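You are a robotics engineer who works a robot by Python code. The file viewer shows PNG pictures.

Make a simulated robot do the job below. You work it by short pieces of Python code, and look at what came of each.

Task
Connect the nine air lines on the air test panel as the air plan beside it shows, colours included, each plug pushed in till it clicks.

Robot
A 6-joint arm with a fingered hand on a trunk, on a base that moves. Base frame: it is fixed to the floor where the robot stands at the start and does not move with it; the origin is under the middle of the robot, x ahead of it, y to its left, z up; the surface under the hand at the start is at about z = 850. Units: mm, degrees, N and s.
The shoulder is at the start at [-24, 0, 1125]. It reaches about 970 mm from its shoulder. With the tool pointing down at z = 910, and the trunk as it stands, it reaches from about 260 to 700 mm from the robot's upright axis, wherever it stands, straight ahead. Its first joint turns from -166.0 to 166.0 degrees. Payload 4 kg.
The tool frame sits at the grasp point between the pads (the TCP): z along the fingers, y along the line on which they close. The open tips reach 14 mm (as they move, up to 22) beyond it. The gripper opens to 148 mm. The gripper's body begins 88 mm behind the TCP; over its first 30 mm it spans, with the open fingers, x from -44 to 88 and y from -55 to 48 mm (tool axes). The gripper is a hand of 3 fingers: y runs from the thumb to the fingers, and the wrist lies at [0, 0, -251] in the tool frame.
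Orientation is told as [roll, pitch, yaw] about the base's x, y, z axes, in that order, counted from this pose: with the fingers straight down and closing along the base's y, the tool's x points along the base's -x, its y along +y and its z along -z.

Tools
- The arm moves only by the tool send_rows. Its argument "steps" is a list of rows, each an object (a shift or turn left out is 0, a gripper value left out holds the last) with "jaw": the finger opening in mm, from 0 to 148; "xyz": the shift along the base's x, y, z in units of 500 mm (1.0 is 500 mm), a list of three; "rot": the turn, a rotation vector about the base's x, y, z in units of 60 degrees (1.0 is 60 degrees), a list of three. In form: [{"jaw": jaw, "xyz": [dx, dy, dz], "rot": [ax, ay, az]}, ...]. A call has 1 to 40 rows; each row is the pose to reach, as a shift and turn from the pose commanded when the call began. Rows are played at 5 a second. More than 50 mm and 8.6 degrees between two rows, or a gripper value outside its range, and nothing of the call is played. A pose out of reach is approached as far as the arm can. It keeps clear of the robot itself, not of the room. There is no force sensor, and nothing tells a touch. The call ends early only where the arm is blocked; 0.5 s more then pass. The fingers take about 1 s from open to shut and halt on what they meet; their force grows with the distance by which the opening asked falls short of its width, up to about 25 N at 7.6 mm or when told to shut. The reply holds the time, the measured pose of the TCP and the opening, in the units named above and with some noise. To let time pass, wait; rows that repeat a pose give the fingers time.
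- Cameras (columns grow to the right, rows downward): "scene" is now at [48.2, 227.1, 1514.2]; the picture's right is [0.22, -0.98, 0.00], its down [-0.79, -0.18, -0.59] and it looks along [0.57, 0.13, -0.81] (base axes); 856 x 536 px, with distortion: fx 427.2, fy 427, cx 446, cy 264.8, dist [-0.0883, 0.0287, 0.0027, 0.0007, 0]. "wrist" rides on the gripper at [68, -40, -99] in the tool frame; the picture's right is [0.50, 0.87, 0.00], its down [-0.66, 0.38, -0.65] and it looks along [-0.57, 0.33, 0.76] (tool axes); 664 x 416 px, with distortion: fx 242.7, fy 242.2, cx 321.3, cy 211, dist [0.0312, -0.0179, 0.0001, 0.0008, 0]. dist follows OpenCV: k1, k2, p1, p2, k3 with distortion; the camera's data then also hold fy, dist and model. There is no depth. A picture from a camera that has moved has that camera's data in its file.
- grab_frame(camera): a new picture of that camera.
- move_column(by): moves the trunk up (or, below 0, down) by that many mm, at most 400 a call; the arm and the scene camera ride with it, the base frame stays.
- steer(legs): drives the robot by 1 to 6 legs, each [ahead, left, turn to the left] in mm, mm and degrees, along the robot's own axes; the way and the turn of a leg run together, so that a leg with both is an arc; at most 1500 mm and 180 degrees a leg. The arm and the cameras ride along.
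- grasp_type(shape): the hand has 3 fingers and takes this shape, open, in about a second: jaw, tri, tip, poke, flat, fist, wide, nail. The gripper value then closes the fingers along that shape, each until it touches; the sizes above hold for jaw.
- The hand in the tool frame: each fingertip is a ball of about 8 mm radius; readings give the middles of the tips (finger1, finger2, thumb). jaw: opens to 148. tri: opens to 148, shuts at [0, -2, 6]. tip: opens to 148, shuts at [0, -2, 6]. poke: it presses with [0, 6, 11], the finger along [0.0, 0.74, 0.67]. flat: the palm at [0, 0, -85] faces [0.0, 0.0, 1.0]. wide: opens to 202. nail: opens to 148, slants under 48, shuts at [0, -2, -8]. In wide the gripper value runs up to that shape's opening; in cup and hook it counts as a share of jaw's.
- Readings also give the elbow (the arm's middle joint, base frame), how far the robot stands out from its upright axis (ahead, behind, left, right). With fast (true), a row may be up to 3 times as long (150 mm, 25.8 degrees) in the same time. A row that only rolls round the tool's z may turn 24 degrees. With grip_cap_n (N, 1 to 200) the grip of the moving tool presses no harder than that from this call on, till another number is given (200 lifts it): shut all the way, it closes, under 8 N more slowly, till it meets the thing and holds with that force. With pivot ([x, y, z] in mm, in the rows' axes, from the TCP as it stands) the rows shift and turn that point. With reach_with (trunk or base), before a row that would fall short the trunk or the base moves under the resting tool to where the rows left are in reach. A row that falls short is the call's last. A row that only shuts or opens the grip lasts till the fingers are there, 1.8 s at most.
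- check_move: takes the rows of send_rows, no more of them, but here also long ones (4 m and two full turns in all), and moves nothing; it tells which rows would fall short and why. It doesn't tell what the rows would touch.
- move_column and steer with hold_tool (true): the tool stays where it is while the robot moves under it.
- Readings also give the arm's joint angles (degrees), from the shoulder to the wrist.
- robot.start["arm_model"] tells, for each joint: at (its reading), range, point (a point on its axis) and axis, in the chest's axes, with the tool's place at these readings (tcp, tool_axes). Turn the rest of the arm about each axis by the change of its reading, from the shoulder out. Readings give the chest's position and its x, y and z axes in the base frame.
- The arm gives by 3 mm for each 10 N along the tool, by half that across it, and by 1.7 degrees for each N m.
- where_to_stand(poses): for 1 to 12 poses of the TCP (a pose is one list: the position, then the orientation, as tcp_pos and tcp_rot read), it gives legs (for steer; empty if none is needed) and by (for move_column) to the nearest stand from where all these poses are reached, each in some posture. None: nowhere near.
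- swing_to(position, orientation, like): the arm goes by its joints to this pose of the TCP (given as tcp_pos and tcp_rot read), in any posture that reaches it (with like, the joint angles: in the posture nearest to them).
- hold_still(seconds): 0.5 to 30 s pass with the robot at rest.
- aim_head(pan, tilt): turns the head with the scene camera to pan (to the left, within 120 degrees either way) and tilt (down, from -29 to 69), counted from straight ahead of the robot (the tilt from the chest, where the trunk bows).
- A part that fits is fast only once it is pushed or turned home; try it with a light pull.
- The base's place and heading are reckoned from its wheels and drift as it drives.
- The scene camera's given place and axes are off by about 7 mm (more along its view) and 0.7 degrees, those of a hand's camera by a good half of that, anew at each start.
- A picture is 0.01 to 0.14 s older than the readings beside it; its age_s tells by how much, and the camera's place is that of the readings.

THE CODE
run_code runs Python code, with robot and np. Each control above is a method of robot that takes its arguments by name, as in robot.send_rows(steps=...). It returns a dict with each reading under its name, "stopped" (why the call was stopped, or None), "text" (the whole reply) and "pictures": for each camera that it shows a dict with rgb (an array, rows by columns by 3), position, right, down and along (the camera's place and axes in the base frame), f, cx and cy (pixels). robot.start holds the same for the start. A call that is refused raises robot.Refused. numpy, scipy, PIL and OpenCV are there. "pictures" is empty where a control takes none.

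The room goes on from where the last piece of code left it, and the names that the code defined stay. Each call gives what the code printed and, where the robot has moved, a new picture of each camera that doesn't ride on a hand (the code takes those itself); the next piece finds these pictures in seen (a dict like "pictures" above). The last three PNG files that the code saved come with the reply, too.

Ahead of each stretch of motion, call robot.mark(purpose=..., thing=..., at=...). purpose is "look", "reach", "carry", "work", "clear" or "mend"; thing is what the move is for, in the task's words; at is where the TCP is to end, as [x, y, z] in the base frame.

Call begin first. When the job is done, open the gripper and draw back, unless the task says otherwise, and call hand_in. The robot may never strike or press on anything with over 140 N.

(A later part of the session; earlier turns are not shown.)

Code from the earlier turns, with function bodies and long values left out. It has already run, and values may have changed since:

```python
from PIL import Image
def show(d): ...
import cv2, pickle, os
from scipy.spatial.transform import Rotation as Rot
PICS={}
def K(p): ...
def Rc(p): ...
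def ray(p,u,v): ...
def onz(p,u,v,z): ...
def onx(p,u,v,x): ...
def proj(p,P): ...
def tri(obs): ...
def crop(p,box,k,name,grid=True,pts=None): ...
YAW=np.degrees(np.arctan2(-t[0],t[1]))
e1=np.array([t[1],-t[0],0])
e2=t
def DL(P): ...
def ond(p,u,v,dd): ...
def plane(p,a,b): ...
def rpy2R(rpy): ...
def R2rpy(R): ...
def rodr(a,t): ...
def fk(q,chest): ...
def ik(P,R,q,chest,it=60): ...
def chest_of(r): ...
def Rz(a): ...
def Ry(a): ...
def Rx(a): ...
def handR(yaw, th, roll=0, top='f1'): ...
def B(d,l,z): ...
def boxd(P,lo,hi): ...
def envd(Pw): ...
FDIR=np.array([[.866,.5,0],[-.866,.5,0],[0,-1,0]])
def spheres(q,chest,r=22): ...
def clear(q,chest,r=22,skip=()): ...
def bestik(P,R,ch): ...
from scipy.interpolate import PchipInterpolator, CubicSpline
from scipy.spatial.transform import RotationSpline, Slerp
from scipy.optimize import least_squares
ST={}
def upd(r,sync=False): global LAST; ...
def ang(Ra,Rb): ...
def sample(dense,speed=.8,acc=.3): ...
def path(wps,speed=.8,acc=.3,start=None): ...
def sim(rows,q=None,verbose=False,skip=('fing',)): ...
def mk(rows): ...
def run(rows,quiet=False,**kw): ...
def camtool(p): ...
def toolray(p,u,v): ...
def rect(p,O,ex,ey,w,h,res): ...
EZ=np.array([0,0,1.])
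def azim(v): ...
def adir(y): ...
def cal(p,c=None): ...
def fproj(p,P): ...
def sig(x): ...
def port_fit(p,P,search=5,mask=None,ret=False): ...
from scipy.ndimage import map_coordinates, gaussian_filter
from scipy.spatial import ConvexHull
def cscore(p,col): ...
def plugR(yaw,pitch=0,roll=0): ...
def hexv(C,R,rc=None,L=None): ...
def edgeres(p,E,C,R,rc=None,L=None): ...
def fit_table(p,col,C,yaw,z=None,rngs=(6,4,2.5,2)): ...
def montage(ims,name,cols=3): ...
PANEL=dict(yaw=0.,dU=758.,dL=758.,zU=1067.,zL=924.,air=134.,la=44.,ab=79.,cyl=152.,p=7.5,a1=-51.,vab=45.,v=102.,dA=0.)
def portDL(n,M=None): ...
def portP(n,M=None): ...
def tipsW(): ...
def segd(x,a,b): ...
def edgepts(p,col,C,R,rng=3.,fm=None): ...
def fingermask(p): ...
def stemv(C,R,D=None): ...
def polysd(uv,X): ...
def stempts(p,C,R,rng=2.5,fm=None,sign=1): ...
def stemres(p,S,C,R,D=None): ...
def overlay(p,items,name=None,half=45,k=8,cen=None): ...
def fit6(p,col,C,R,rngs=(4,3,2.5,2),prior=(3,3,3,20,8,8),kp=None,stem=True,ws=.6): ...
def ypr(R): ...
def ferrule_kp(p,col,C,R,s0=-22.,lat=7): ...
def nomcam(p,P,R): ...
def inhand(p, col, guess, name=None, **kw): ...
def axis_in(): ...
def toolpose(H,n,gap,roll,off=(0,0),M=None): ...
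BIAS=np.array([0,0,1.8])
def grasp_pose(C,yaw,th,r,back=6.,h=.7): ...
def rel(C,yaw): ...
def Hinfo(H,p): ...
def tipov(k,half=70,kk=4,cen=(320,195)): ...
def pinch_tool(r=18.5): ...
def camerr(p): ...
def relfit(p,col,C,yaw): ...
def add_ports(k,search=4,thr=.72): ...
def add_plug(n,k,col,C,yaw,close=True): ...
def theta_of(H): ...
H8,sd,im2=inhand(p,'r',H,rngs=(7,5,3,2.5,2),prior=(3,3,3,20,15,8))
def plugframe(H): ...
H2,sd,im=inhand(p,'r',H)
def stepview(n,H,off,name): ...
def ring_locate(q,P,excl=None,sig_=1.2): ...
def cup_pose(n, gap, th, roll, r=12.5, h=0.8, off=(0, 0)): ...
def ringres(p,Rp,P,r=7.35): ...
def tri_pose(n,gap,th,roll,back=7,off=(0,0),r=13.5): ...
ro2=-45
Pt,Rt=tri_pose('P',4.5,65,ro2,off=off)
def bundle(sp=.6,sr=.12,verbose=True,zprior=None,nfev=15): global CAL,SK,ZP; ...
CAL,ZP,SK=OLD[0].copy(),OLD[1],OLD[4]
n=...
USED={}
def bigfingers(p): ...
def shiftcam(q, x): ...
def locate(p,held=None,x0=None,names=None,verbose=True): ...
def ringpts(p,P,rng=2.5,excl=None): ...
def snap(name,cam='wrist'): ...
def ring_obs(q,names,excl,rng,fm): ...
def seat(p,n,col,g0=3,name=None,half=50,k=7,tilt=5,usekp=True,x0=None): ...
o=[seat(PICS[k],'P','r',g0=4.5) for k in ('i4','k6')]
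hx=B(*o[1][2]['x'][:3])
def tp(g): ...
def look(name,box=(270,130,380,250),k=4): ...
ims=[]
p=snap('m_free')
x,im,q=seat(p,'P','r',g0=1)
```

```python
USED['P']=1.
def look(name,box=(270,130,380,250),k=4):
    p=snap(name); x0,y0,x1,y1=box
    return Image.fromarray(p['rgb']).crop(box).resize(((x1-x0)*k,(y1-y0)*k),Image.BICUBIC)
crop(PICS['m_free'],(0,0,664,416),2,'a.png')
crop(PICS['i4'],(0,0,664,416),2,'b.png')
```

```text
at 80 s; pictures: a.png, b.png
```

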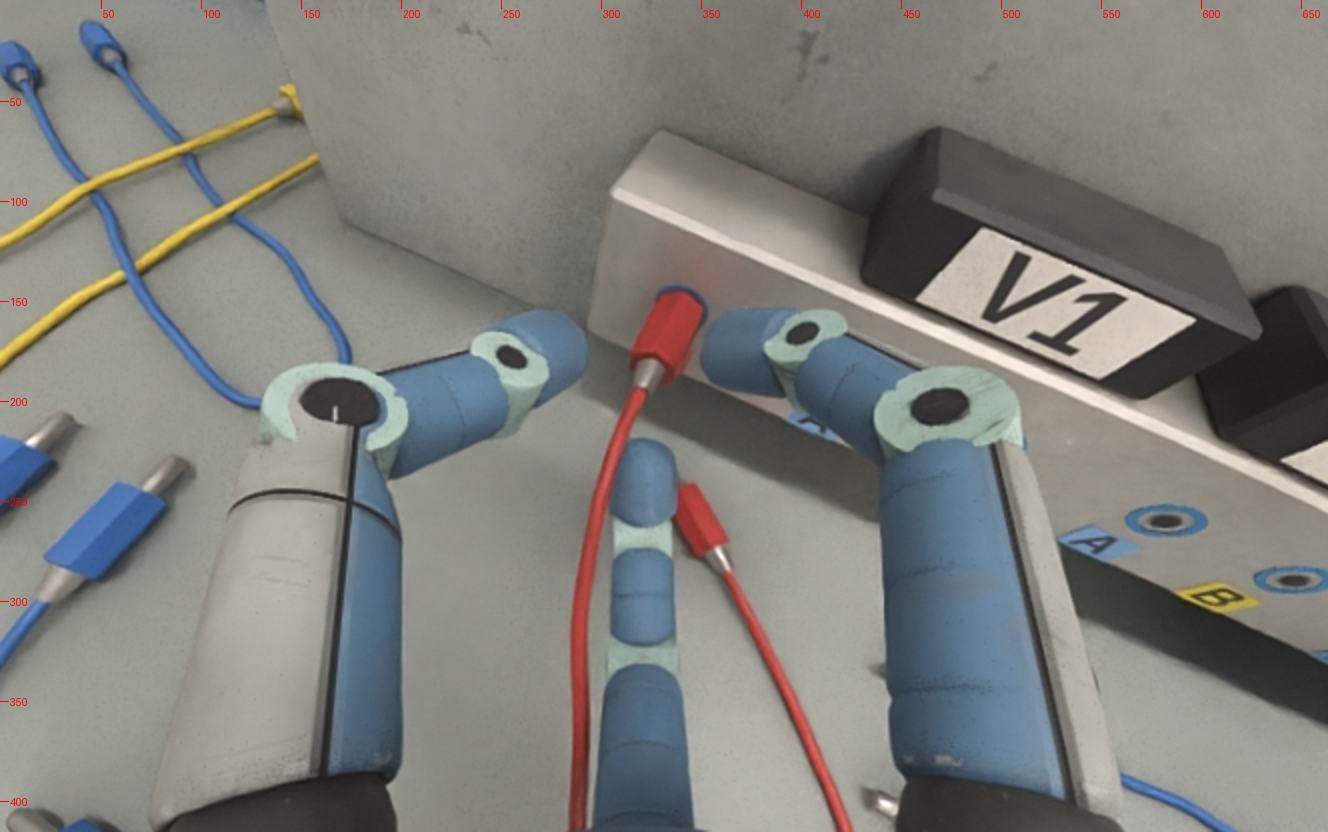

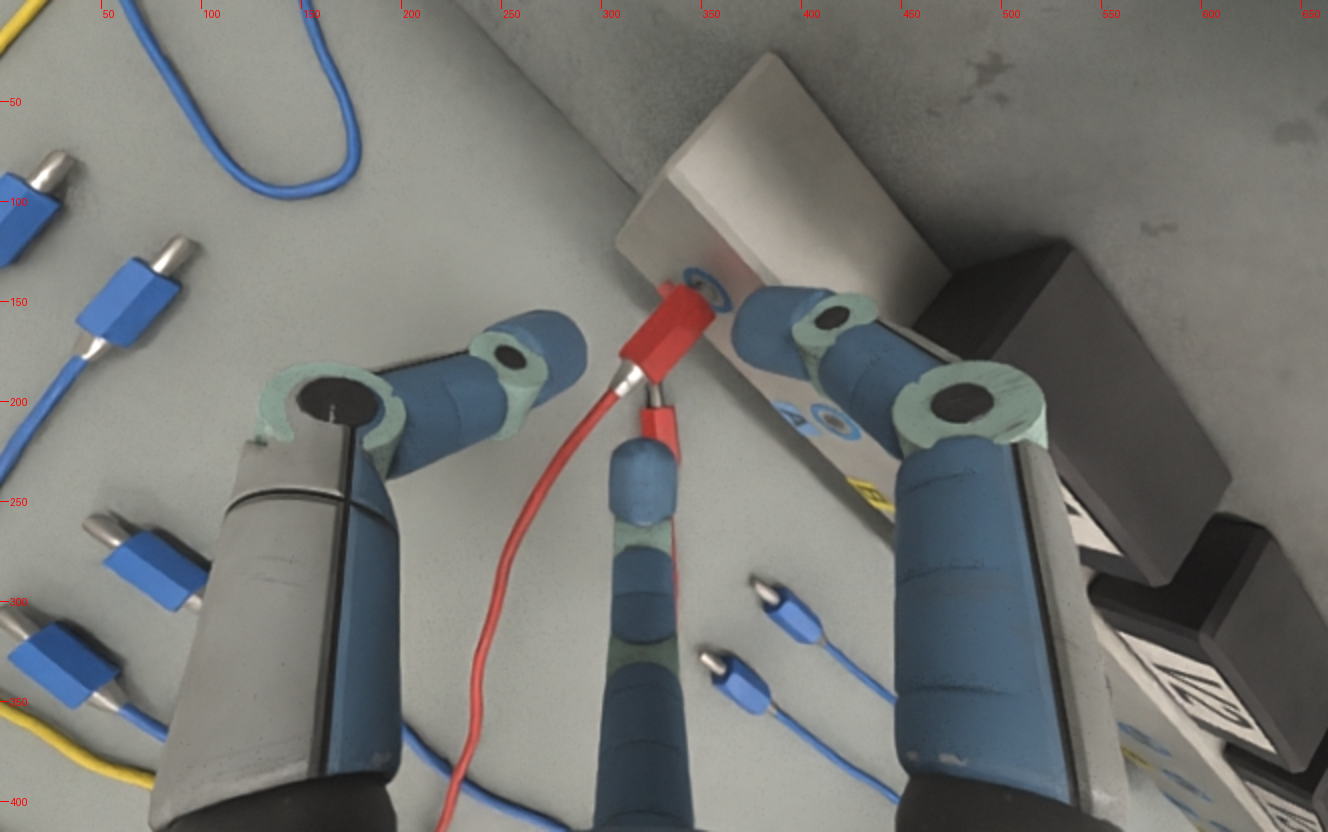

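```python
q=cal(PICS['m_free']); C=onz(q,350,258,ZP); yR=azim(onz(q,343,243,ZP)-onz(q,363,284,ZP)); f_=fit_table(q,'r',C,yR); C,yR=f_[0],f_[1]; print(DL(C),yR-YAW,len(f_[2]))
def fit_lying(p,col,C,yaw,name=None,sz=1.2):
    # plug lying flat; its height is left a little free, which takes up the hand's height error
    q=nomcam(p,p['cP']+BIAS,p['cR']); f0=fit_table(q,col,np.r_[C[:2],ZP],yaw,rngs=(9,6,4,2.5))
    if f0 is None: return None
    x=np.r_[f0[0],f0[1]]; fm=fingermask(q).astype('f4')
    kp=ferrule_kp(q,col,x[:3],plugR(x[3])); usekp=map_coordinates(cv2.dilate(fm,np.ones((13,13))),[[kp[1]],[kp[0]]],order=1)[0]<.1 and np.linalg.norm(fproj(q,x[:3]+adir(x[3])*SK)[0]-kp)<4
    for rng in (2.5,2):
        E=edgepts(q,col,x[:3],plugR(x[3]),rng,fm); S=stempts(q,x[:3],plugR(x[3]),rng,fm)
        def f(v):
            R=plugR(v[3]); return np.concatenate([edgeres(q,E,v[:3],R)/1.,stemres(q,S,v[:3],R)/1.8,[(v[2]-ZP)/sz],(fproj(q,v[:3]+R[:,0]*SK)[0]-kp)/.5*usekp])
        s_=least_squares(f,x,loss='soft_l1',f_scale=.7); x=s_.x
    im=overlay(q,[(x[:3],plugR(x[3]),E,S,kp[None])],name,half=55,k=6)
    print('plug',DL(x[:3]),'yaw',round(x[3]-YAW,1),'edges',len(E),len(S),usekp,'rms',round(float(np.std(edgeres(q,E,x[:3],plugR(x[3])))),2))
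    return x[:3],x[3],im
def grasp_pose(C,yaw,th,r=23.6,back=10.,h=.7):
    R=handR(yaw,th); return np.array(C)-adir(yaw)*back+[0,0,h]-R@(-r/2*FDIR[0]+[0,0,6.])-BIAS,R
for k in ('j0','j1','g4','w5'): fit_lying(PICS[k],'r',{'j0':B(691.4,16.9,ZP),'j1':B(691.4,16.9,ZP),'g4':B(688,13.6,ZP),'w5':B(680,10.5,ZP)}[k],YAW+39)
TH=38
Pg,Rg=grasp_pose(C,yR,TH)
robot.mark(purpose='reach',thing='red air line, second plug',at=[float(x) for x in Pg])
a_=adir(yR)
rows=path([(B(680,-15,925),Slerp([0,1],Rot.from_matrix([ST['cR'],Rg]))(.45).as_matrix()),(Pg-a_*22+[0,0,28],Rg),(Pg+[0,0,13],Rg)]); sim(rows)
run(rows+[rows[-1]]); p=snap('p0'); C,yR,im=fit_lying(p,'r',C,yR,'a.png'); print(ST['tips'].ravel())
x,im,q=seat(p,'P','r',g0=1,name='b.png')
```

```text
[721.3 -28.2 859.9] 49.22886830781536 64
plug [689.7  15.7 859.6] yaw 39.7 edges 90 34 True rms 0.18
plug [691.2  15.8 859.6] yaw 39.4 edges 112 22 True rms 0.28
plug [688.3  12.5 860.5] yaw 38.1 edges 77 29 True rms 0.37
plug [680.    9.3 860.9] yaw 40.0 edges 66 35 False rms 0.32
rows 14 end q [  2.2  41.3  96.   65.3  39.3 -62.4] max dq 8 max err 0.0 clear (18, 'sign', 'hand-251', 10)
t 83.6 tcp [718.  -30.2 885.3] err [-0.4  1.4  1.5] rot err 0.11 open 34.3 q [  2.2  41.1  96.2  65.5  39.4 -62.5]
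plug [725.2 -28.6 860.9] yaw 49.0 edges 92 23 True rms 0.24
[ 21.6  13.3   6.  -22.2  12.3   5.9   0.6 -25.7   5.3]
P gap 2.1 yaw 1.3 pitch -0.0 roll 22 score 92 rings {'P': 20, '1A': 34, '1B': 48} hand off [-0.3  0.8 -0.9]
at 84 s; pictures: scene, a.png, b.png
```

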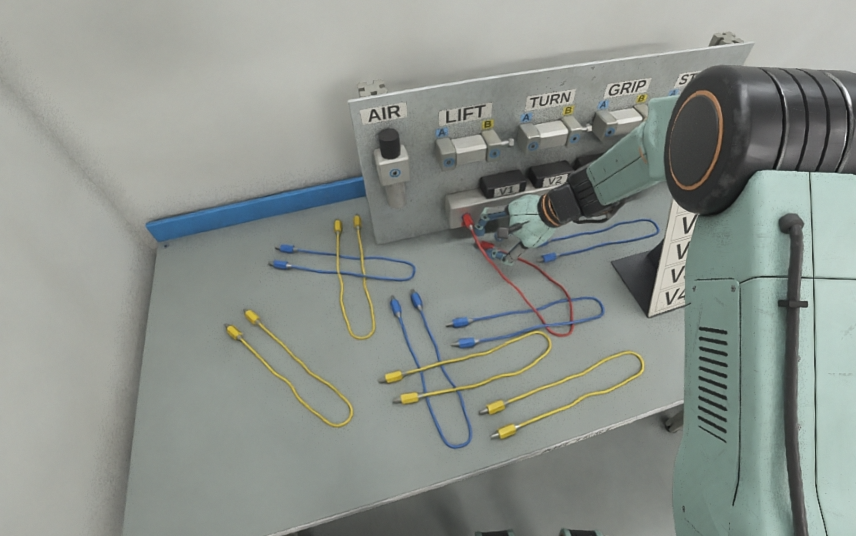

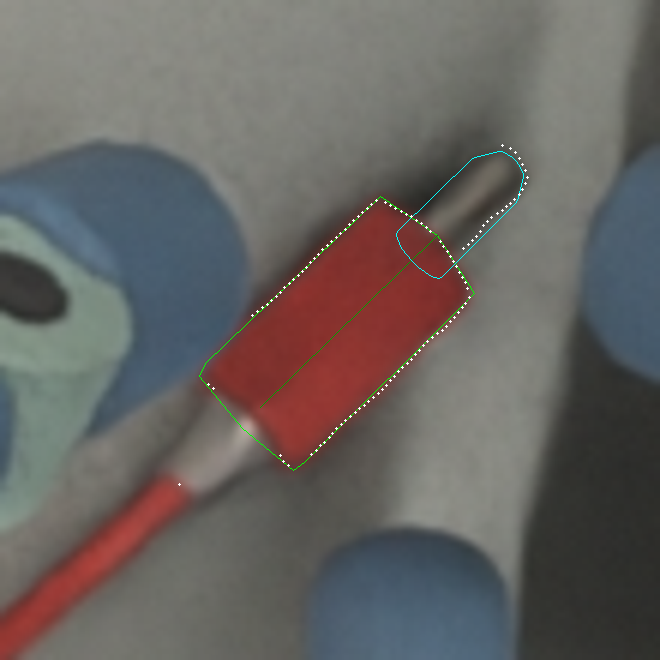

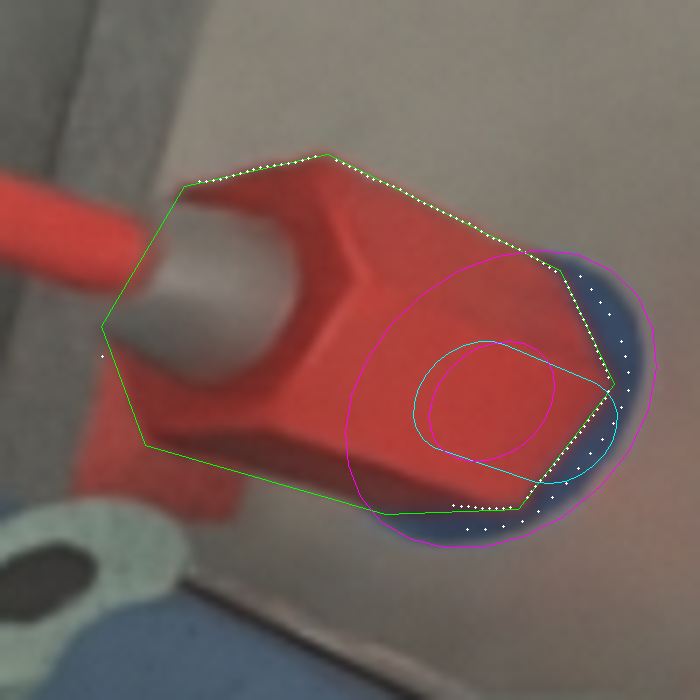

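```python
def plugframe(H):
    ah=H[1][:,0]; uh=-np.array([0,0,1.])+ah*ah[2]; uh/=np.linalg.norm(uh); return np.c_[ah,np.cross(uh,ah),uh]
def Hs(H,p): return 'theta %.1f tips'%theta_of(H),((p['tips']-H[0])@plugframe(H)).ravel(),'open',ST['open']
def close_on(C,yaw,th,back=10.):
    Pg,Rg=grasp_pose(C,yaw,th,back=back)
    run([(Pg+[0,0,6],Rg,ST['jaw']),(Pg+[0,0,0],Rg,ST['jaw']),(Pg+[0,0,-2],Rg,ST['jaw']),(Pg+[0,0,-2.8],Rg,22),(Pg+[0,0,-3.6],Rg,12),(Pg+[0,0,-3.6],Rg,12),(Pg+[0,0,-3.6],Rg,12)],grip_cap_n=8)
    H=(Rg.T@(C-BIAS-ST['cP']),Rg.T@plugR(yaw)); return Pg,Rg,H
Pg,Rg,H=close_on(C,yR,TH); p=snap('p1'); H,sd,im1=inhand(p,'r',H); print(*Hs(H,p))
robot.mark(purpose='carry',thing='red air line, second plug',at=[float(x) for x in portP('AIR')-e1*20+[0,0,10]])
a_=adir(yR); r=run([(Pg+[0,0,z]-a_*b,Rg,12) for z,b in ((2,0),(9,2),(17,7),(25,14),(30,20))])
p=snap('p2'); H,sd,im2=inhand(p,'r',H); print(*Hs(H,p))
montage([im1,im2],'a.png')
```

```text
t 86.4 tcp [721.  -30.9 871. ] err [-1.3  1.   2.8] rot err 0.17 open 16.8 q [  2.1  43.3  94.9  66.6  39.  -63.8]
theta 37.6 tips [  6.2  -0.6  14.3  -8.6 -11.5   2.9  -8.2  10.6   3.6] open 16.8
t 87.9 tcp [708.7 -47.  903.5] err [-0.5 -0.   1.7] rot err 0.17 open 14.0 q [  4.1  38.7  97.3  63.4  41.1 -61.6]
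theta 24.8 tips [  6.6  -2.3  11.3  -9.4 -11.9   3.2  -5.6  10.6   3.9] open 14.0
at 88 s; pictures: scene, a.png
```

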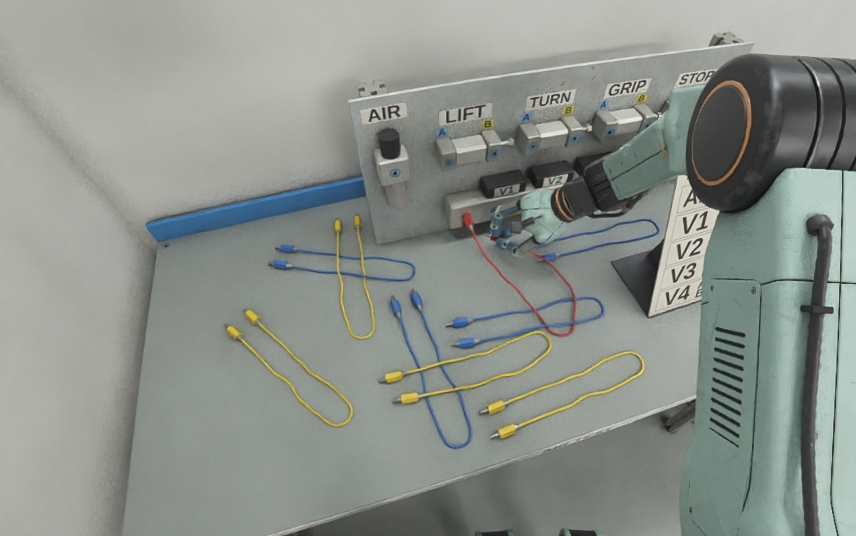

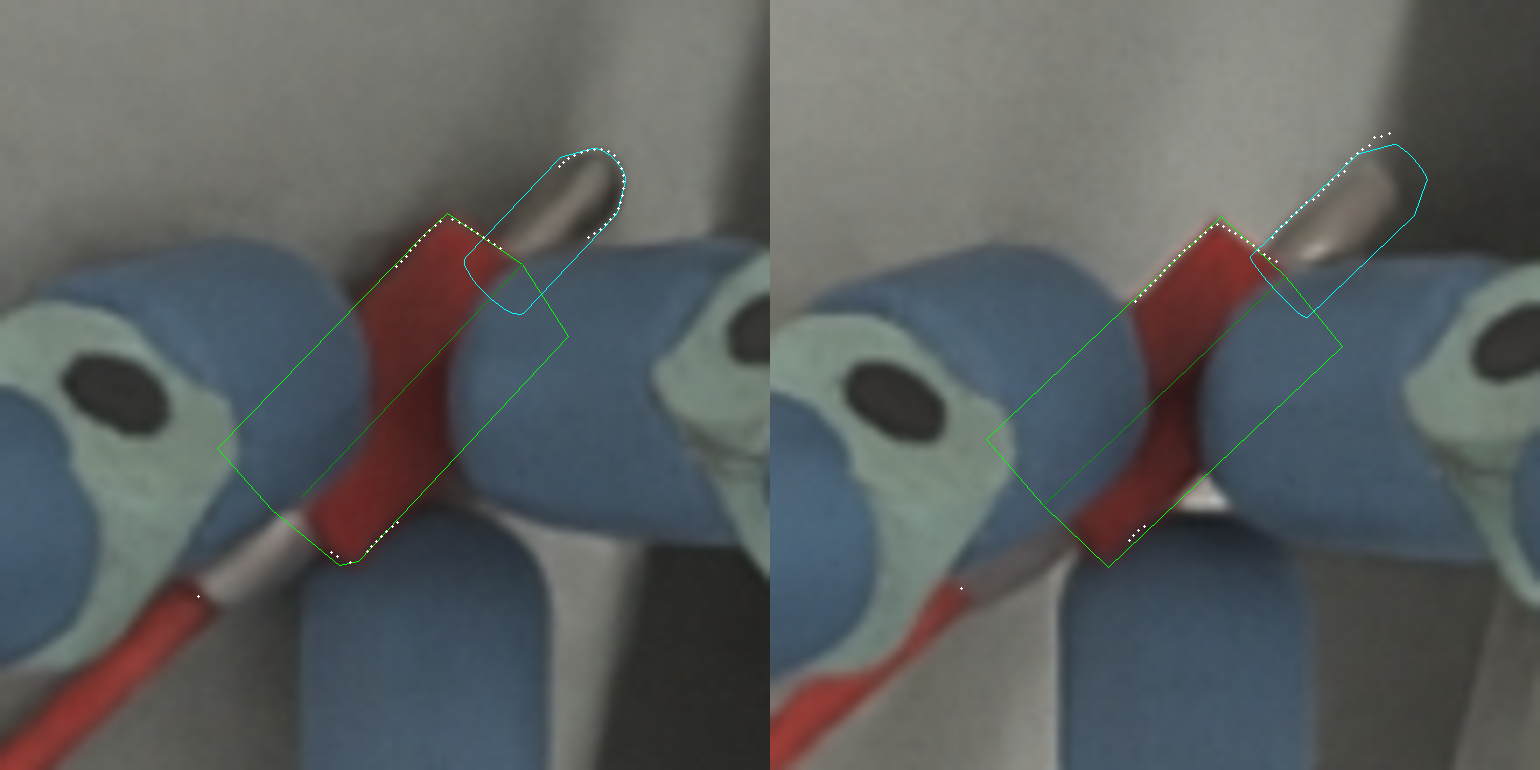

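```python
H=inhand(PICS['p1'],'r',H)[0]
def jpath(wps,speed=.8,acc=.3,jaw=None):
    # joint-space way through waypoints given as joint angles; starts at the commanded pose
    q0=ik(ST['cP'],ST['cR'],ST['q'],ST['ch'])[0]; Q=np.array([q0]+list(wps)); F=[fk(q,ST['ch'])[:2] for q in Q]
    t=np.r_[0,np.cumsum([max(np.linalg.norm(b[0]-a[0])/50,ang(a[1],b[1])/8.6,.02)**.7 for a,b in zip(F[:-1],F[1:])])]
    f=PchipInterpolator(t,Q); return sample([(*fk(f(x),ST['ch'])[:2],ST['jaw'] if jaw is None else jaw) for x in np.linspace(0,t[-1],40*len(Q))],speed,acc)
for ro in (-35,-25,15,25):
    P_,R_t=toolpose(H,'AIR',30,ro); rows=path([(B(660,-20,960),Slerp([0,1],Rot.from_matrix([ST['cR'],R_t]))(.2).as_matrix()),(B(665,105,1065),Slerp([0,1],Rot.from_matrix([ST['cR'],R_t]))(.8).as_matrix()),(P_-BIAS,R_t)]); print(ro,DL(P_)); sim(rows)
run([(ST['cP'],ST['cR'],4)]*2,grip_cap_n=14); print(ST['tips'].ravel())
ro=-30
P_,R_t=toolpose(H,'AIR',30,ro); sl=Slerp([0,1],Rot.from_matrix([ST['cR'],R_t]))
rows=path([(B(665,-35,945),sl(.15).as_matrix()),(B(655,60,1030),sl(.7).as_matrix())]); sim(rows); run(rows); print(ST['tips'].ravel())
p=snap('p3'); H,sd,im2=inhand(p,'r',H,'a.png'); print(*Hs(H,p),sd)
```

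```text
-35 [ 694.2  129.3 1077.1]
rows 12 end q [-16.2  12.9 116.4  87.8  25.7  -3.6] max dq 7 max err 0.0 clear (26, 'sign', 'hand-251', 0)
-25 [ 694.2  130.8 1078. ]
rows 11 end q [-20.7  11.4 115.3  70.2  15.8  10.4] max dq 10 max err 0.0 clear (27, 'sign', 'hand-251', 0)
15 [ 694.3  137.9 1078.5]
rows 11 end q [-39.4  15.3 108.4 -62.5  33.4 128.1] max dq 102 max err 0.0 clear (31, 'sign', 'hand-251', 0)
25 [ 694.3  139.6 1077.9]
rows 11 end q [-43.2  18.5 106.3 -68.4  43.1 129.7] max dq 87 max err 0.0 clear (32, 'sign', 'hand-251', 0)
t 88.7 tcp [708.5 -47.  903.3] err [-0.7  0.   1.5] rot err 0.17 open 12.0 q [  4.1  38.7  97.3  63.4  41.2 -61.6]
[  5.    2.9   1.9  -9.6   6.7   5.1   0.1 -11.4   4.9]
rows 9 end q [ -6.4  14.  121.2  83.3  31.6 -28.9] max dq 6 max err 0.0 clear (25, 'sign', 'hand-251', 0)
t 91.0 tcp [ 655.4   59.7 1032.3] err [ 0.4 -0.3  2.3] rot err 0.33 open 12.0 q [ -6.4  13.8 121.3  83.5  31.7 -29.3]
[  5.    2.9   1.9  -9.6   6.7   5.1   0.1 -11.4   4.9]
theta 31.6 tips [-0.3 -0.  12.8 -8.7 -9.4  3.9 -7.5 11.1  4.8] open 12.0 [0.2 0.4 0.5 1.9 1.2 0.8]
at 91 s; pictures: scene, a.png
```

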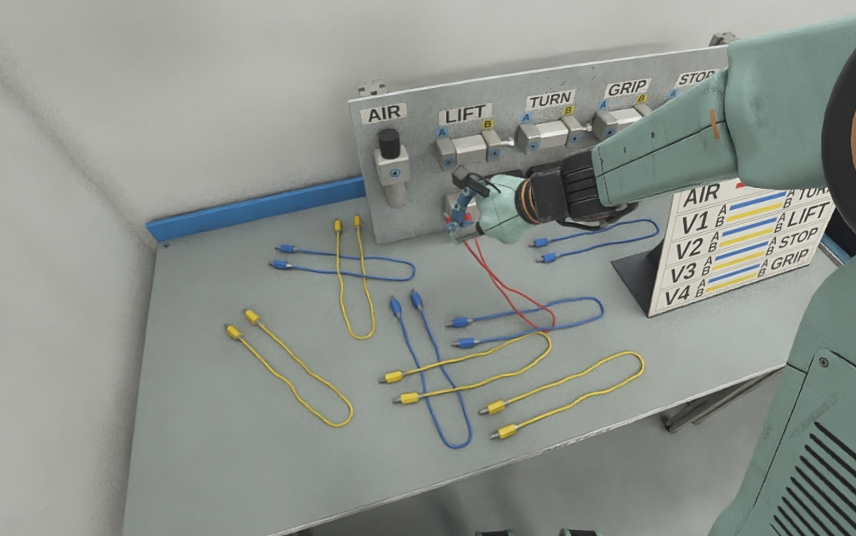

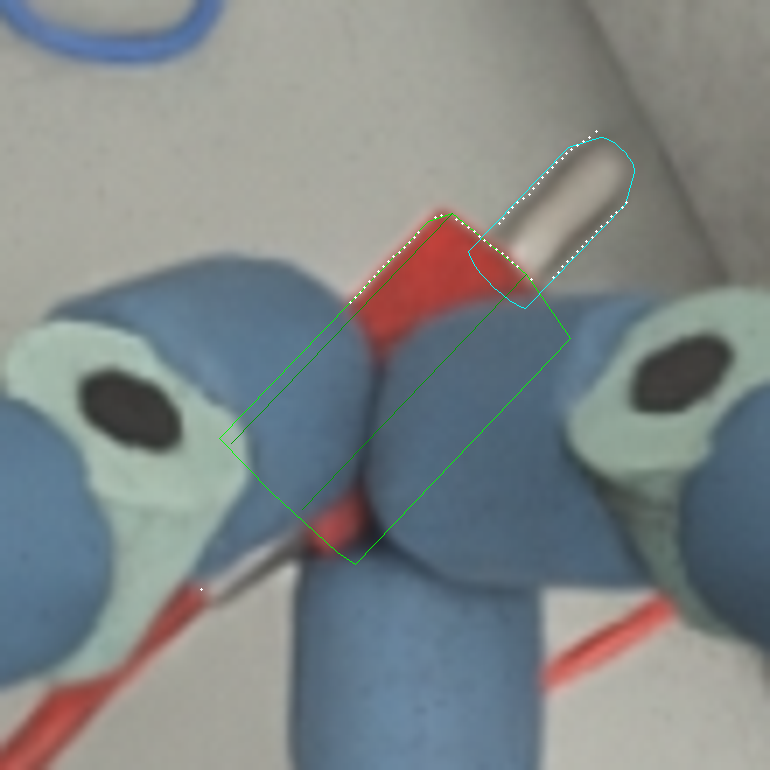

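```python
def ferv(C,R):
    a=np.arange(24)*np.pi/12; ring=np.outer(np.cos(a),R[:,1])+np.outer(np.sin(a),R[:,2])
    return np.vstack([C+R[:,0]*s_+rr*ring for s_,rr in((-12.5,FER[0]),(SK,FER[1]))])
FER=[4.6,2.5]
def ferpts(p,C,R,rng,fm):
    Y=gaussian_filter(p['rgb'].astype('f4').mean(2),.5); uv=fproj(p,ferv(C,R)); h=ConvexHull(uv).vertices; hb=fproj(p,hexv(C,R)); out=[]
    for i,j in zip(h,np.roll(h,-1)):
        if (i<24)==(j<24): continue
        a,b=uv[i],uv[j]; Ln=np.linalg.norm(b-a); n=np.array([b[1]-a[1],a[0]-b[0]])/Ln
        for t in np.arange(1.5,Ln-1.4,1.):
            x=a+(b-a)*t/Ln
            if polysd(hb,x[None])[0]<2: continue
            s_=np.arange(-rng-1,rng+1.01,.25); xy=x+s_[:,None]*n
            v=map_coordinates(Y,[xy[:,1],xy[:,0]],order=1); g=v[6:]-v[:-6]; k=g.argmax()
            if g[k]<9 or k in(0,len(g)-1): continue
            w_=np.clip(g-.6*g[k],0,None)*(np.abs(np.arange(len(g))-k)<6); e=x+n*(w_*s_[3:-3]).sum()/w_.sum()
            if map_coordinates(fm,[[e[1]+n[1]*1.5,e[1]-n[1]],[e[0]+n[0]*1.5,e[0]-n[0]]],order=1).max()>.3: continue
            out.append(e)
    return np.array(out).reshape(-1,2)
FO=[]
for k,c_ in (('j0',B(691.4,16.9,ZP)),('n0',B(688.5,15.6,ZP)),('p0',B(725,-28.6,ZP)),('t2',B(680,10.5,ZP))):
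    c_,y_,_=fit_lying(PICS[k],'r',c_,YAW+(49 if k=='p0' else 39)); q=nomcam(PICS[k],PICS[k]['cP']+BIAS,PICS[k]['cR']); FO.append((q,ferpts(q,c_,plugR(y_),2.5,fingermask(q).astype('f4')),c_,plugR(y_)))
def f(v):
    FER[:]=v; return np.concatenate([polysd(fproj(q,ferv(c_,R_)),F) for q,F,c_,R_ in FO if len(F)])
s_=least_squares(f,[4.6,2.5],loss='soft_l1',f_scale=.3); print(s_.x,len(s_.fun),s_.fun.std()); FER[:]=[4.6,2.5] if abs(s_.x[0]-4.6)>1 else s_.x
def inhand(p,col,guess,name=None,rngs=(4,3,2.5,2),contact=True,stem=True,pr=(3,3,3,20,8,8)):
    q=nomcam(p,np.zeros(3),np.eye(3)); C0,R0_=guess; fm=fingermask(q).astype('f4'); x=np.zeros(6); T=p['tips']
    def pose(v): return C0+R0_@v[:3],R0_@Rot.from_rotvec(np.radians([0,v[4],v[5]])).as_matrix()@Rx(v[3])
    for rng in rngs:
        c,r_=pose(x); E=edgepts(q,col,c,r_,rng,fm); S=stempts(q,c,r_,rng,fm) if stem else np.zeros((0,2)); F=ferpts(q,c,r_,rng,fm)
        kp=ferrule_kp(q,col,c,r_,s0=SK); a,b=fproj(q,[c+r_[:,0]*SK,c]); t=(b-a)/np.linalg.norm(b-a); n=np.array([-t[1],t[0]])
        occ=map_coordinates(fm,np.array([kp-t*2+n*s for s in(-6,-4.5,4.5,6)])[:,::-1].T,order=1).max()>.2
        okkp=np.linalg.norm(kp-a)<7
        def f(v):
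            c,r_=pose(v); dk=fproj(q,c+r_[:,0]*SK)[0]-kp
            o=[edgeres(q,E,c,r_)/.8,stemres(q,S,c,r_)/.9,polysd(fproj(q,ferv(c,r_)),F)/.9 if len(F) else [],v/np.array(pr),[okkp*dk@t/.35,okkp*dk@n/(2. if occ else .4)]]
            if contact:
                rl=(T-c)@plugframe((c,r_)); o.append([(rl[1,1]+rl[2,1])/1.2,(np.hypot(*rl[0,1:])-13)/1.5*(np.hypot(*T[0,:2])<9)])
            return np.concatenate(o)
        s_=least_squares(f,x,loss='soft_l1',f_scale=.8); x=s_.x
    c,r_=pose(x); sd=np.sqrt(np.diag(np.linalg.inv(s_.jac.T@s_.jac)))
    im=overlay(q,[(c,r_,E,S,F,kp[None])],name,half=55,k=7); return (c,r_),sd,im
ims=[]
for k in ('j4','p3','n8'):
    H_,sd,im=inhand(PICS[k],'r',H if k!='n8' else H8); print(k,*Hs(H_,PICS[k])[:2],sd,'tip',H_[0]+H_[1][:,0]*26.7); ims.append(im.resize((560,560)))
montage(ims,'a.png')
H=inhand(PICS['p3'],'r',H)[0]
TIP=26.7
P_,R_t=toolpose(H,'AIR',12,ro); rows=path([(P_-BIAS-e1*18-e2*6,R_t),(P_-BIAS,R_t)]); sim(rows); run(rows+[rows[-1]])
p=snap('p4'); q=locate(p,held=H); H2,sd,im=inhand(p,'r',H,pr=(1,1,1,10,3,3)); print(*Hs(H2,p),sd,'tip',H2[0]+H2[1][:,0]*26.7)
Pt=p['cP']+BIAS+B(*q['x'][:3]); Rr=q['dR']@p['cR']
overlay(q,[(Pt+Rr@H[0],Rr@H[1]),(portP('AIR'),None,)],'b.png',half=70,k=7,cen=(330,175))
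```

```text
plug [689.7  15.7 859.6] yaw 39.7 edges 90 34 True rms 0.18
plug [687.9  14.  859.8] yaw 38.4 edges 93 32 True rms 0.31
plug [725.2 -28.6 860.9] yaw 49.0 edges 92 23 True rms 0.24
plug [679.5   9.5 860.6] yaw 39.5 edges 107 29 True rms 0.17
[5.4 3.1] 35 0.550914921319912
j4 theta 34.6 tips [  0.5  -1.8  14.1  -6.6 -11.3   4.9  -5.9   9.4   6.6] [0.2 0.5 0.6 3.1 1.  0.9] tip [17.2  6.7 27.8]
p3 theta 31.7 tips [ -0.3  -0.2  13.   -8.4 -10.    4.3  -7.7  10.5   4.9] [0.2 0.5 0.5 2.4 1.7 1.4] tip [19.6  9.7 27.2]
n8 theta 36.8 tips [  1.5  -0.9  12.7  -5.8 -12.3   0.7  -6.9  13.4   0.5] [0.2 0.3 0.5 1.8 1.  0.6] tip [16.9  9.6 12.1]
rows 6 end q [-17.3  15.5 107.4  59.1  26.9  24.4] max dq 15 max err 0.0 clear (62, 'reg', 'hand-112', 5)
t 92.9 tcp [ 710.7  129.7 1078.1] err [-1.1  0.4  1.1] rot err 0.2 open 11.5 q [-17.4  15.4 107.5  59.3  27.   24. ]
hand off [-0.1  1.6  0.9  0.3  0.2  0.3] sd [0.2 0.1 0.5] {'AIR': 48, 'LA': 14, 'LB': 38} score 81
code28:11: RuntimeWarning: invalid value encountered in scalar divide
  return a+s1*t+(w_*ls).sum()/w_.sum()*n
Traceback (most recent call last):
  File "code70", line 50, in <module>
    p=snap('p4'); q=locate(p,held=H); H2,sd,im=inhand(p,'r',H,pr=(1,1,1,10,3,3)); print(*Hs(H2,p),sd,'tip',H2[0]+H2[1][:,0]*26.7)
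                                               ~~~~~~^^^^^^^^^^^^^^^^^^^^^^^^^^^
  File "code70", line 40, in inhand
    s_=least_squares(f,x,loss='soft_l1',f_scale=.8); x=s_.x
ValueError: Residuals are not finite in the initial point.
at 93 s; pictures: scene, a.png
```

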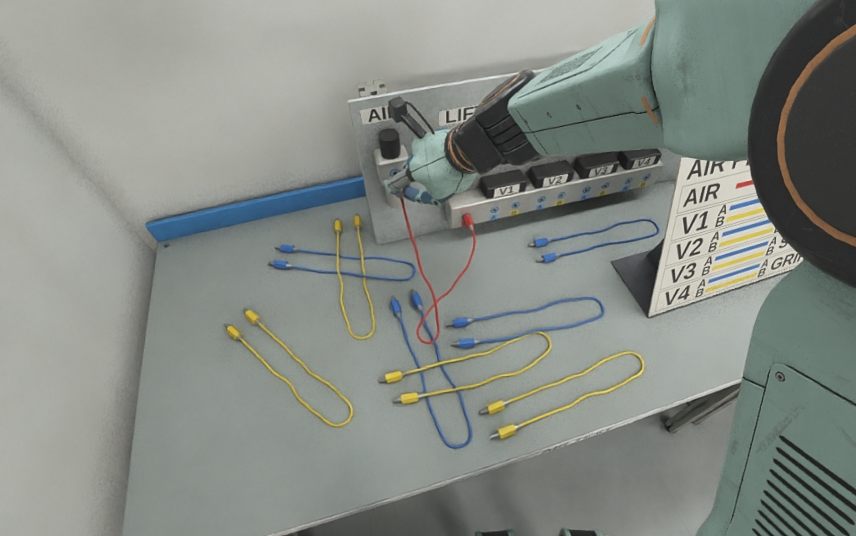

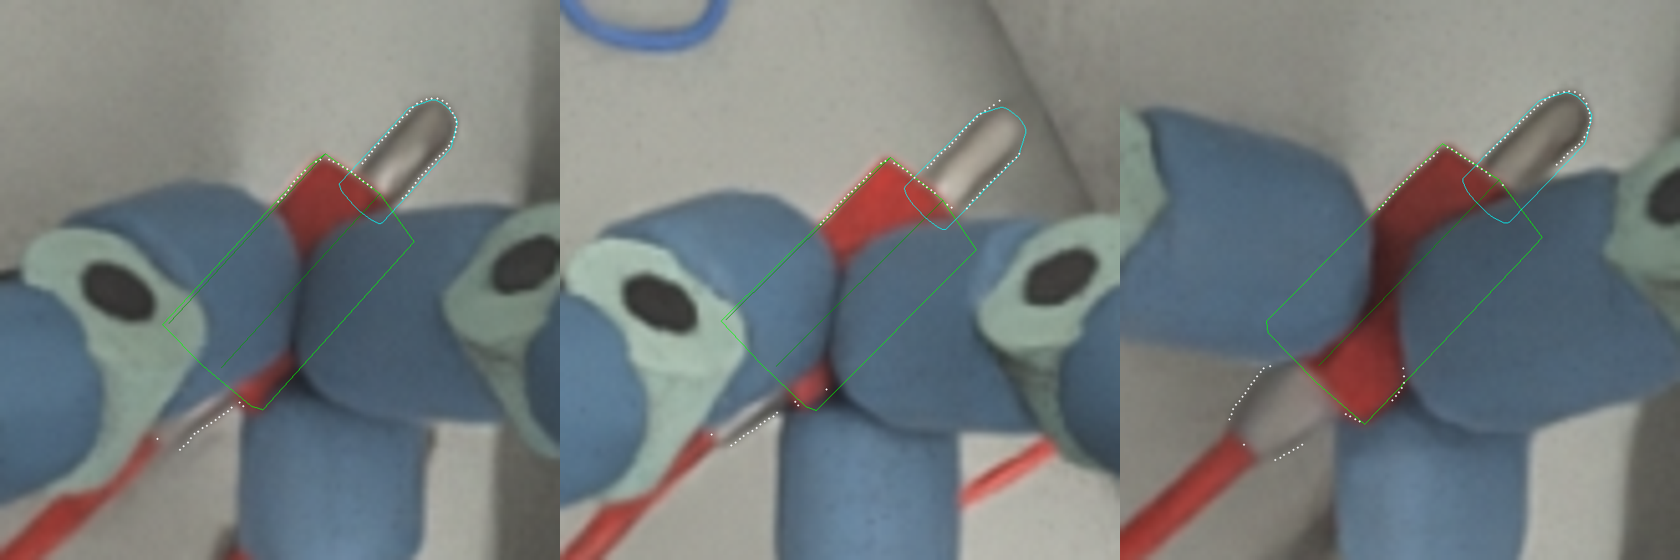

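```python
_fk=ferrule_kp
def ferrule_kp(p,col,C,R,s0=None,lat=7):
    with np.errstate(all='ignore'):
        kp=_fk(p,col,C,R,SK if s0 is None else s0,lat)
    return kp if np.isfinite(kp).all() else np.array([20.,20.])
p=PICS['p4']
Pt=p['cP']+BIAS+B(*q['x'][:3]); Rr=q['dR']@p['cR']
overlay(q,[(Pt+Rr@H[0],Rr@H[1]),(portP('AIR'),None,)],'b.png',half=70,k=7,cen=(330,180)); print(ST['tips'].ravel())
H2,sd,im=inhand(p,'r',H,'a.png',pr=(1.5,1.5,1.5,10,4,4)); print(*Hs(H2,p),sd,'tip',H2[0]+H2[1][:,0]*26.7)
```

```text
[  5.    2.9   1.9 -11.3   7.7   4.6   0.1 -11.4   4.9]
theta 30.2 tips [ -0.1   0.3  14.1  -9.5 -11.3   5.5  -7.9  10.9   6.1] open 11.5 [0.3 0.6 0.8 2.5 1.  0.8] tip [19.3 10.4 27.6]
at 93 s; pictures: b.png, a.png
```

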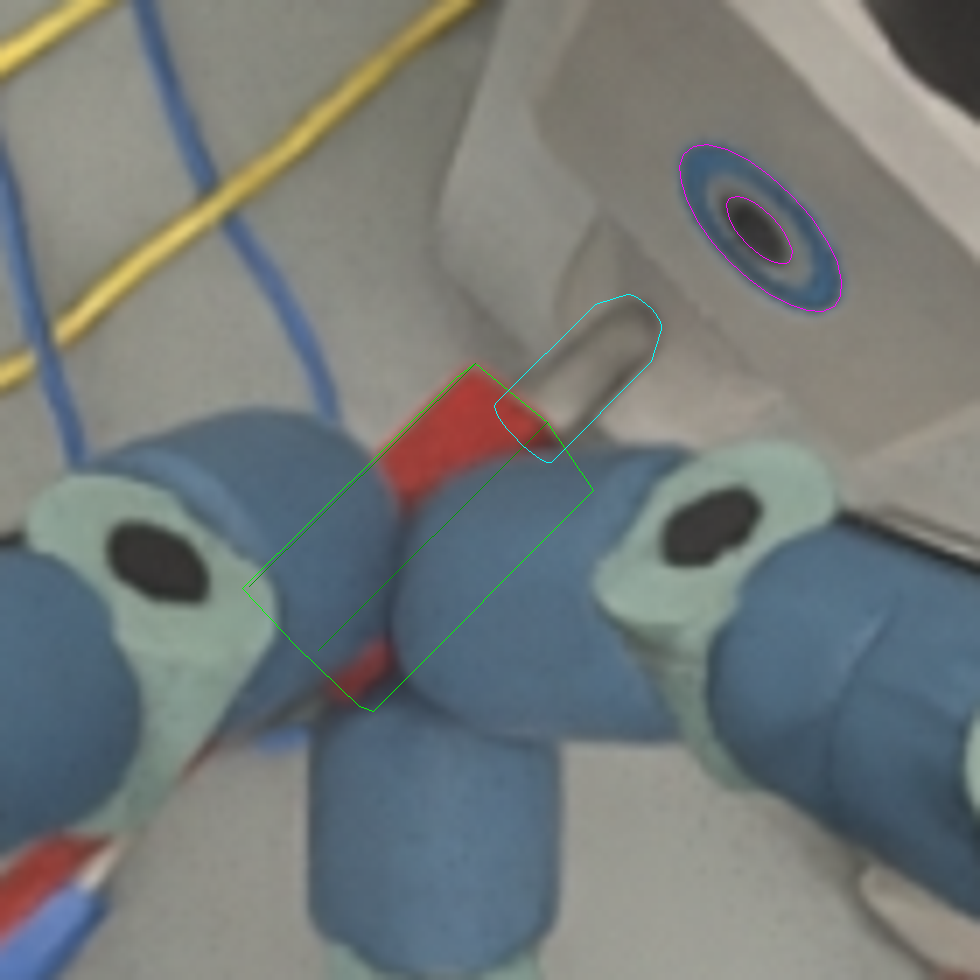

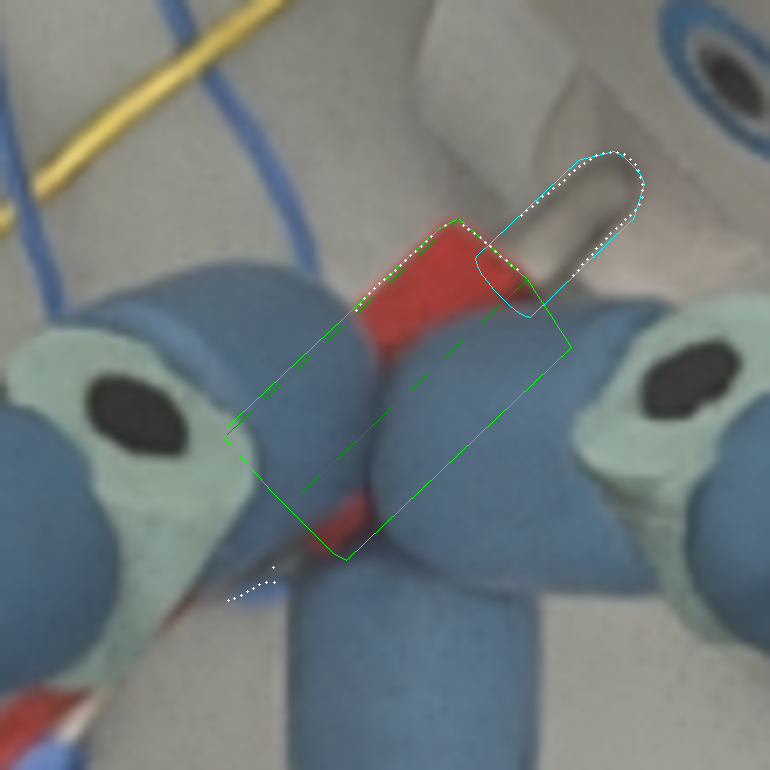

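```python
H=H2; hx=B(*q['x'][:3])
robot.mark(purpose='work',thing='red air line plug into port AIR',at=[float(x) for x in toolpose(H,'AIR',-14,ro)[0]])
def ip(g): P_,R_=toolpose(H,n,g,ro); return P_-BIAS-hx,R_,ST['jaw']
n='AIR'; ims=[]
for gs in ((8,4,1.5),(-1,-3.5,-6),(-8,-10)):
    run([ip(g) for g in gs]); ims.append(look('q%g'%gs[-1])); print(gs[-1],ST['tips'].ravel(),camerr(PICS['q%g'%gs[-1]]))
    if DL(ST['P']-ST['cP'])[0]<-3.5: break
montage(ims,'a.png')
```

```text
t 94.2 tcp [ 721.3  128.7 1080.4] err [-1.2  1.4  3.1] rot err 0.22 open 11.4 q [-17.   17.1 103.8  54.4  29.5  27.9]
1.5 [  5.    2.9   1.9 -11.3   5.8   4.8   0.1 -11.4   4.9] [-0.3  2.   2.7]
t 95.4 tcp [ 727.2  127.  1078.3] err [-2.8 -0.1  1. ] rot err 0.14 open 11.4 q [-17.   18.1 102.3  53.5  29.9  29. ]
-6 [  3.9   2.2   0.9 -11.3   5.8   4.8   0.1 -11.4   4.9] [-2.1  2.   1.4]
t 96.1 tcp [ 731.3  127.8 1079.3] err [-2.7  0.6  2. ] rot err 0.19 open 10.4 q [-16.9  18.5 101.5  53.   30.2  29.5]
-10 [  1.2   1.4  -0.1 -10.9   8.    4.7   0.   -9.9   5.5] [-0.9  0.2  1.8]
at 96 s; pictures: scene, a.png
```

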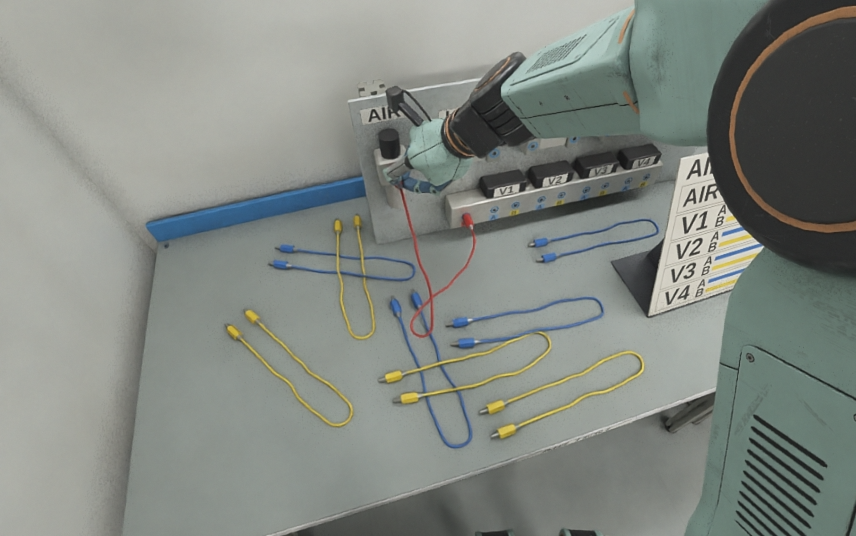

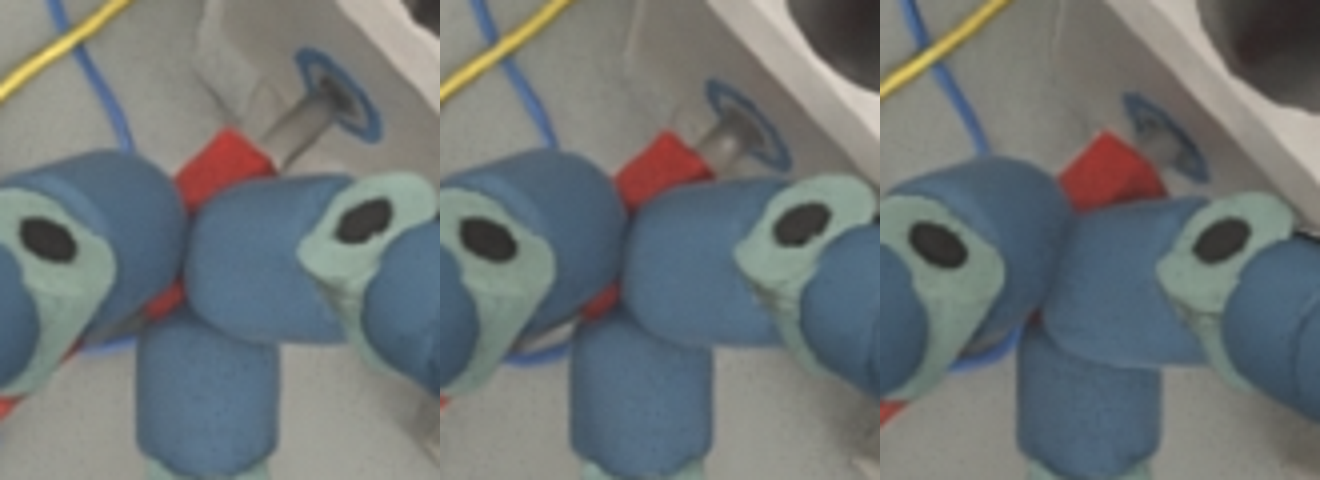

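```python
ims=[]
run([ip(-12),ip(-13.5)]); ims.append(look('q-13')); print(ST['tips'].ravel(),camerr(PICS['q-13']))
def re_pose(n,gap,th,roll,h=-2.5,back=4.,r=14.5):
    R=handR(YAW+PANEL['yaw'],th,roll); up=Rz(YAW)@Rx(-roll)@EZ
    G=portP(n)-axis_in()*(gap+25-back)+up*h
    return G-R@(-r/2*FDIR[0]+[0,0,5])-BIAS,R
Pr,Rr=re_pose(n,5,45,ro); Pr=Pr-hx; print(DL(ST['cP']),DL(Pr),ang(Rr,ST['cR']))
P0,R0c=ST['cP'].copy(),ST['cR'].copy(); sl=Slerp([0,1],Rot.from_matrix([R0c,Rr]))
Pb=ip(-8)[0]
rows=[(ip(-10)[0],R0c,4),(Pb,R0c,22),(Pb*.6+Pr*.4-e1*2,sl(.4).as_matrix(),22),(Pb*.2+Pr*.8-e1*2,sl(.8).as_matrix(),22),(Pr-e1*1,Rr,22),(Pr-e1*1,Rr,22)]; sim(rows); run(rows); print(ST['tips'].ravel())
p=snap('q_re'); x,im,q=seat(p,n,'r',g0=5); ims.append(im.resize((480,480))); montage(ims,'a.png')
```

```text
t 96.8 tcp [ 734.1  128.6 1078.9] err [-3.4  1.5  1.6] rot err 0.28 open 10.4 q [-16.9  18.9 100.9  52.6  30.4  30. ]
[  1.4   0.9   0.  -10.3   6.5   5.3   0.   -9.9   5.5] [-3.6  0.3  2.9]
[ 737.5  127.1 1077.3] [ 732.4  129.9 1071.2] 15.157038275325231
rows 6 end q [-19.5  16.2 114.3 111.3  18.  -30. ] max dq 27 max err 0.0 clear (41, 'reg', 'hand-112', 0)
t 98.6 tcp [ 729.9  130.  1073.4] err [-1.4  0.   2.2] rot err 0.12 open 21.1 q [-19.9  15.8 114.5 111.5  17.6 -30. ]
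[  6.    4.3  -0.6 -15.7   8.4   4.6   0.3 -15.5   4.9]
AIR gap 5.1 yaw -0.2 pitch 6.2 roll 21 score 46 rings {'AIR': 26, 'LB': 25, 'TA': 20} hand off [-0.3  1.4  3. ]
at 99 s; pictures: scene, a.png
```

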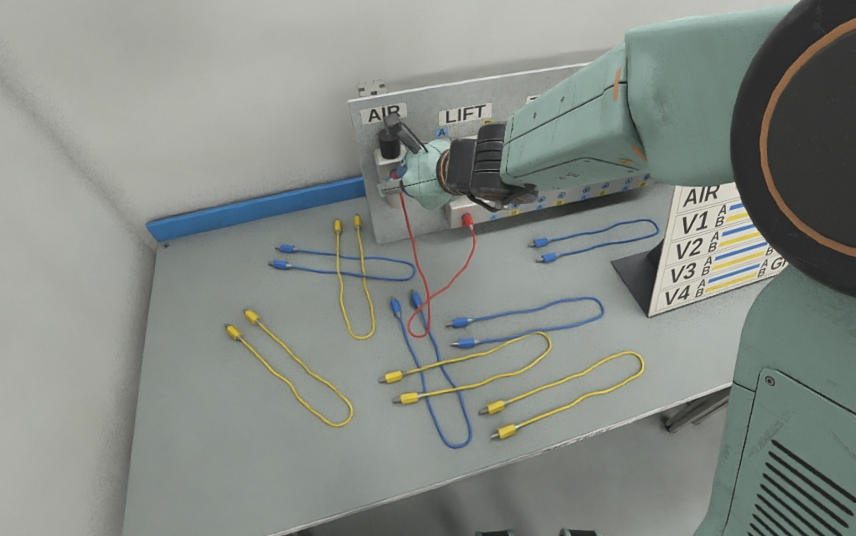

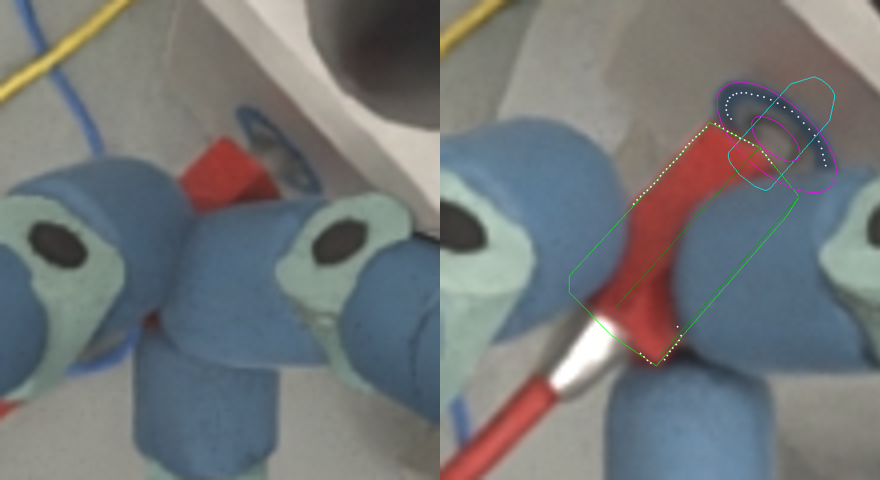

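```python
hx=B(*q['x'][:3]); ims=[]
def rp(g,h=-3): return re_pose(n,g,45,ro,h=h,back=4.5)[0]-hx,Rr,0
run([(rp(5)[0],Rr,22),rp(5),rp(5)],grip_cap_n=200); print(ST['tips'].ravel()); ims.append(look('r5'))
for gs in ((2,-1),(-3,-4.5),(-6.5,)):
    run([rp(g) for g in gs]); ims.append(look('r%g'%gs[-1])); print(gs[-1],ST['tips'].ravel(),camerr(PICS['r%g'%gs[-1]]))
montage(ims,'a.png',4)
```

```text
t 99.6 tcp [ 733.8  131.4 1070.7] err [0.7 1.  2. ] rot err 0.08 open 19.2 q [-20.   16.3 114.1 112.4  17.6 -30.9]
[ 12.    8.3   5.3 -11.4   8.6   4.3   0.1 -15.1   3.5]
t 100.7 tcp [ 735.   130.6 1070.3] err [-4.1  0.3  1.6] rot err 0.16 open 18.9 q [-19.8  16.7 113.4 110.7  17.5 -29.3]
-1 [  9.3   7.8   4.8 -11.3   6.7   3.9   0.1 -15.1   3.5] [-2.4 -0.5  2.4]
t 101.5 tcp [ 735.2  129.4 1071.2] err [-7.4 -0.9  2.5] rot err 0.35 open 19.4 q [-19.8  16.8 113.1 110.5  17.4 -29.1]
-4.5 [ 10.    6.    4.4 -11.2   5.9   4.    0.1 -15.1   3.5] [-7.2  1.1  3.3]
t 102.2 tcp [ 736.3  130.4 1071.9] err [-8.3  0.1  3.2] rot err 0.44 open 19.3 q [-19.8  16.9 112.9 110.3  17.3 -28.8]
-6.5 [  8.9   6.1   3.4 -11.8   6.3   4.6   0.1 -16.1   3.5] [-7.5  0.5  2.9]
at 102 s; pictures: scene, a.png
```

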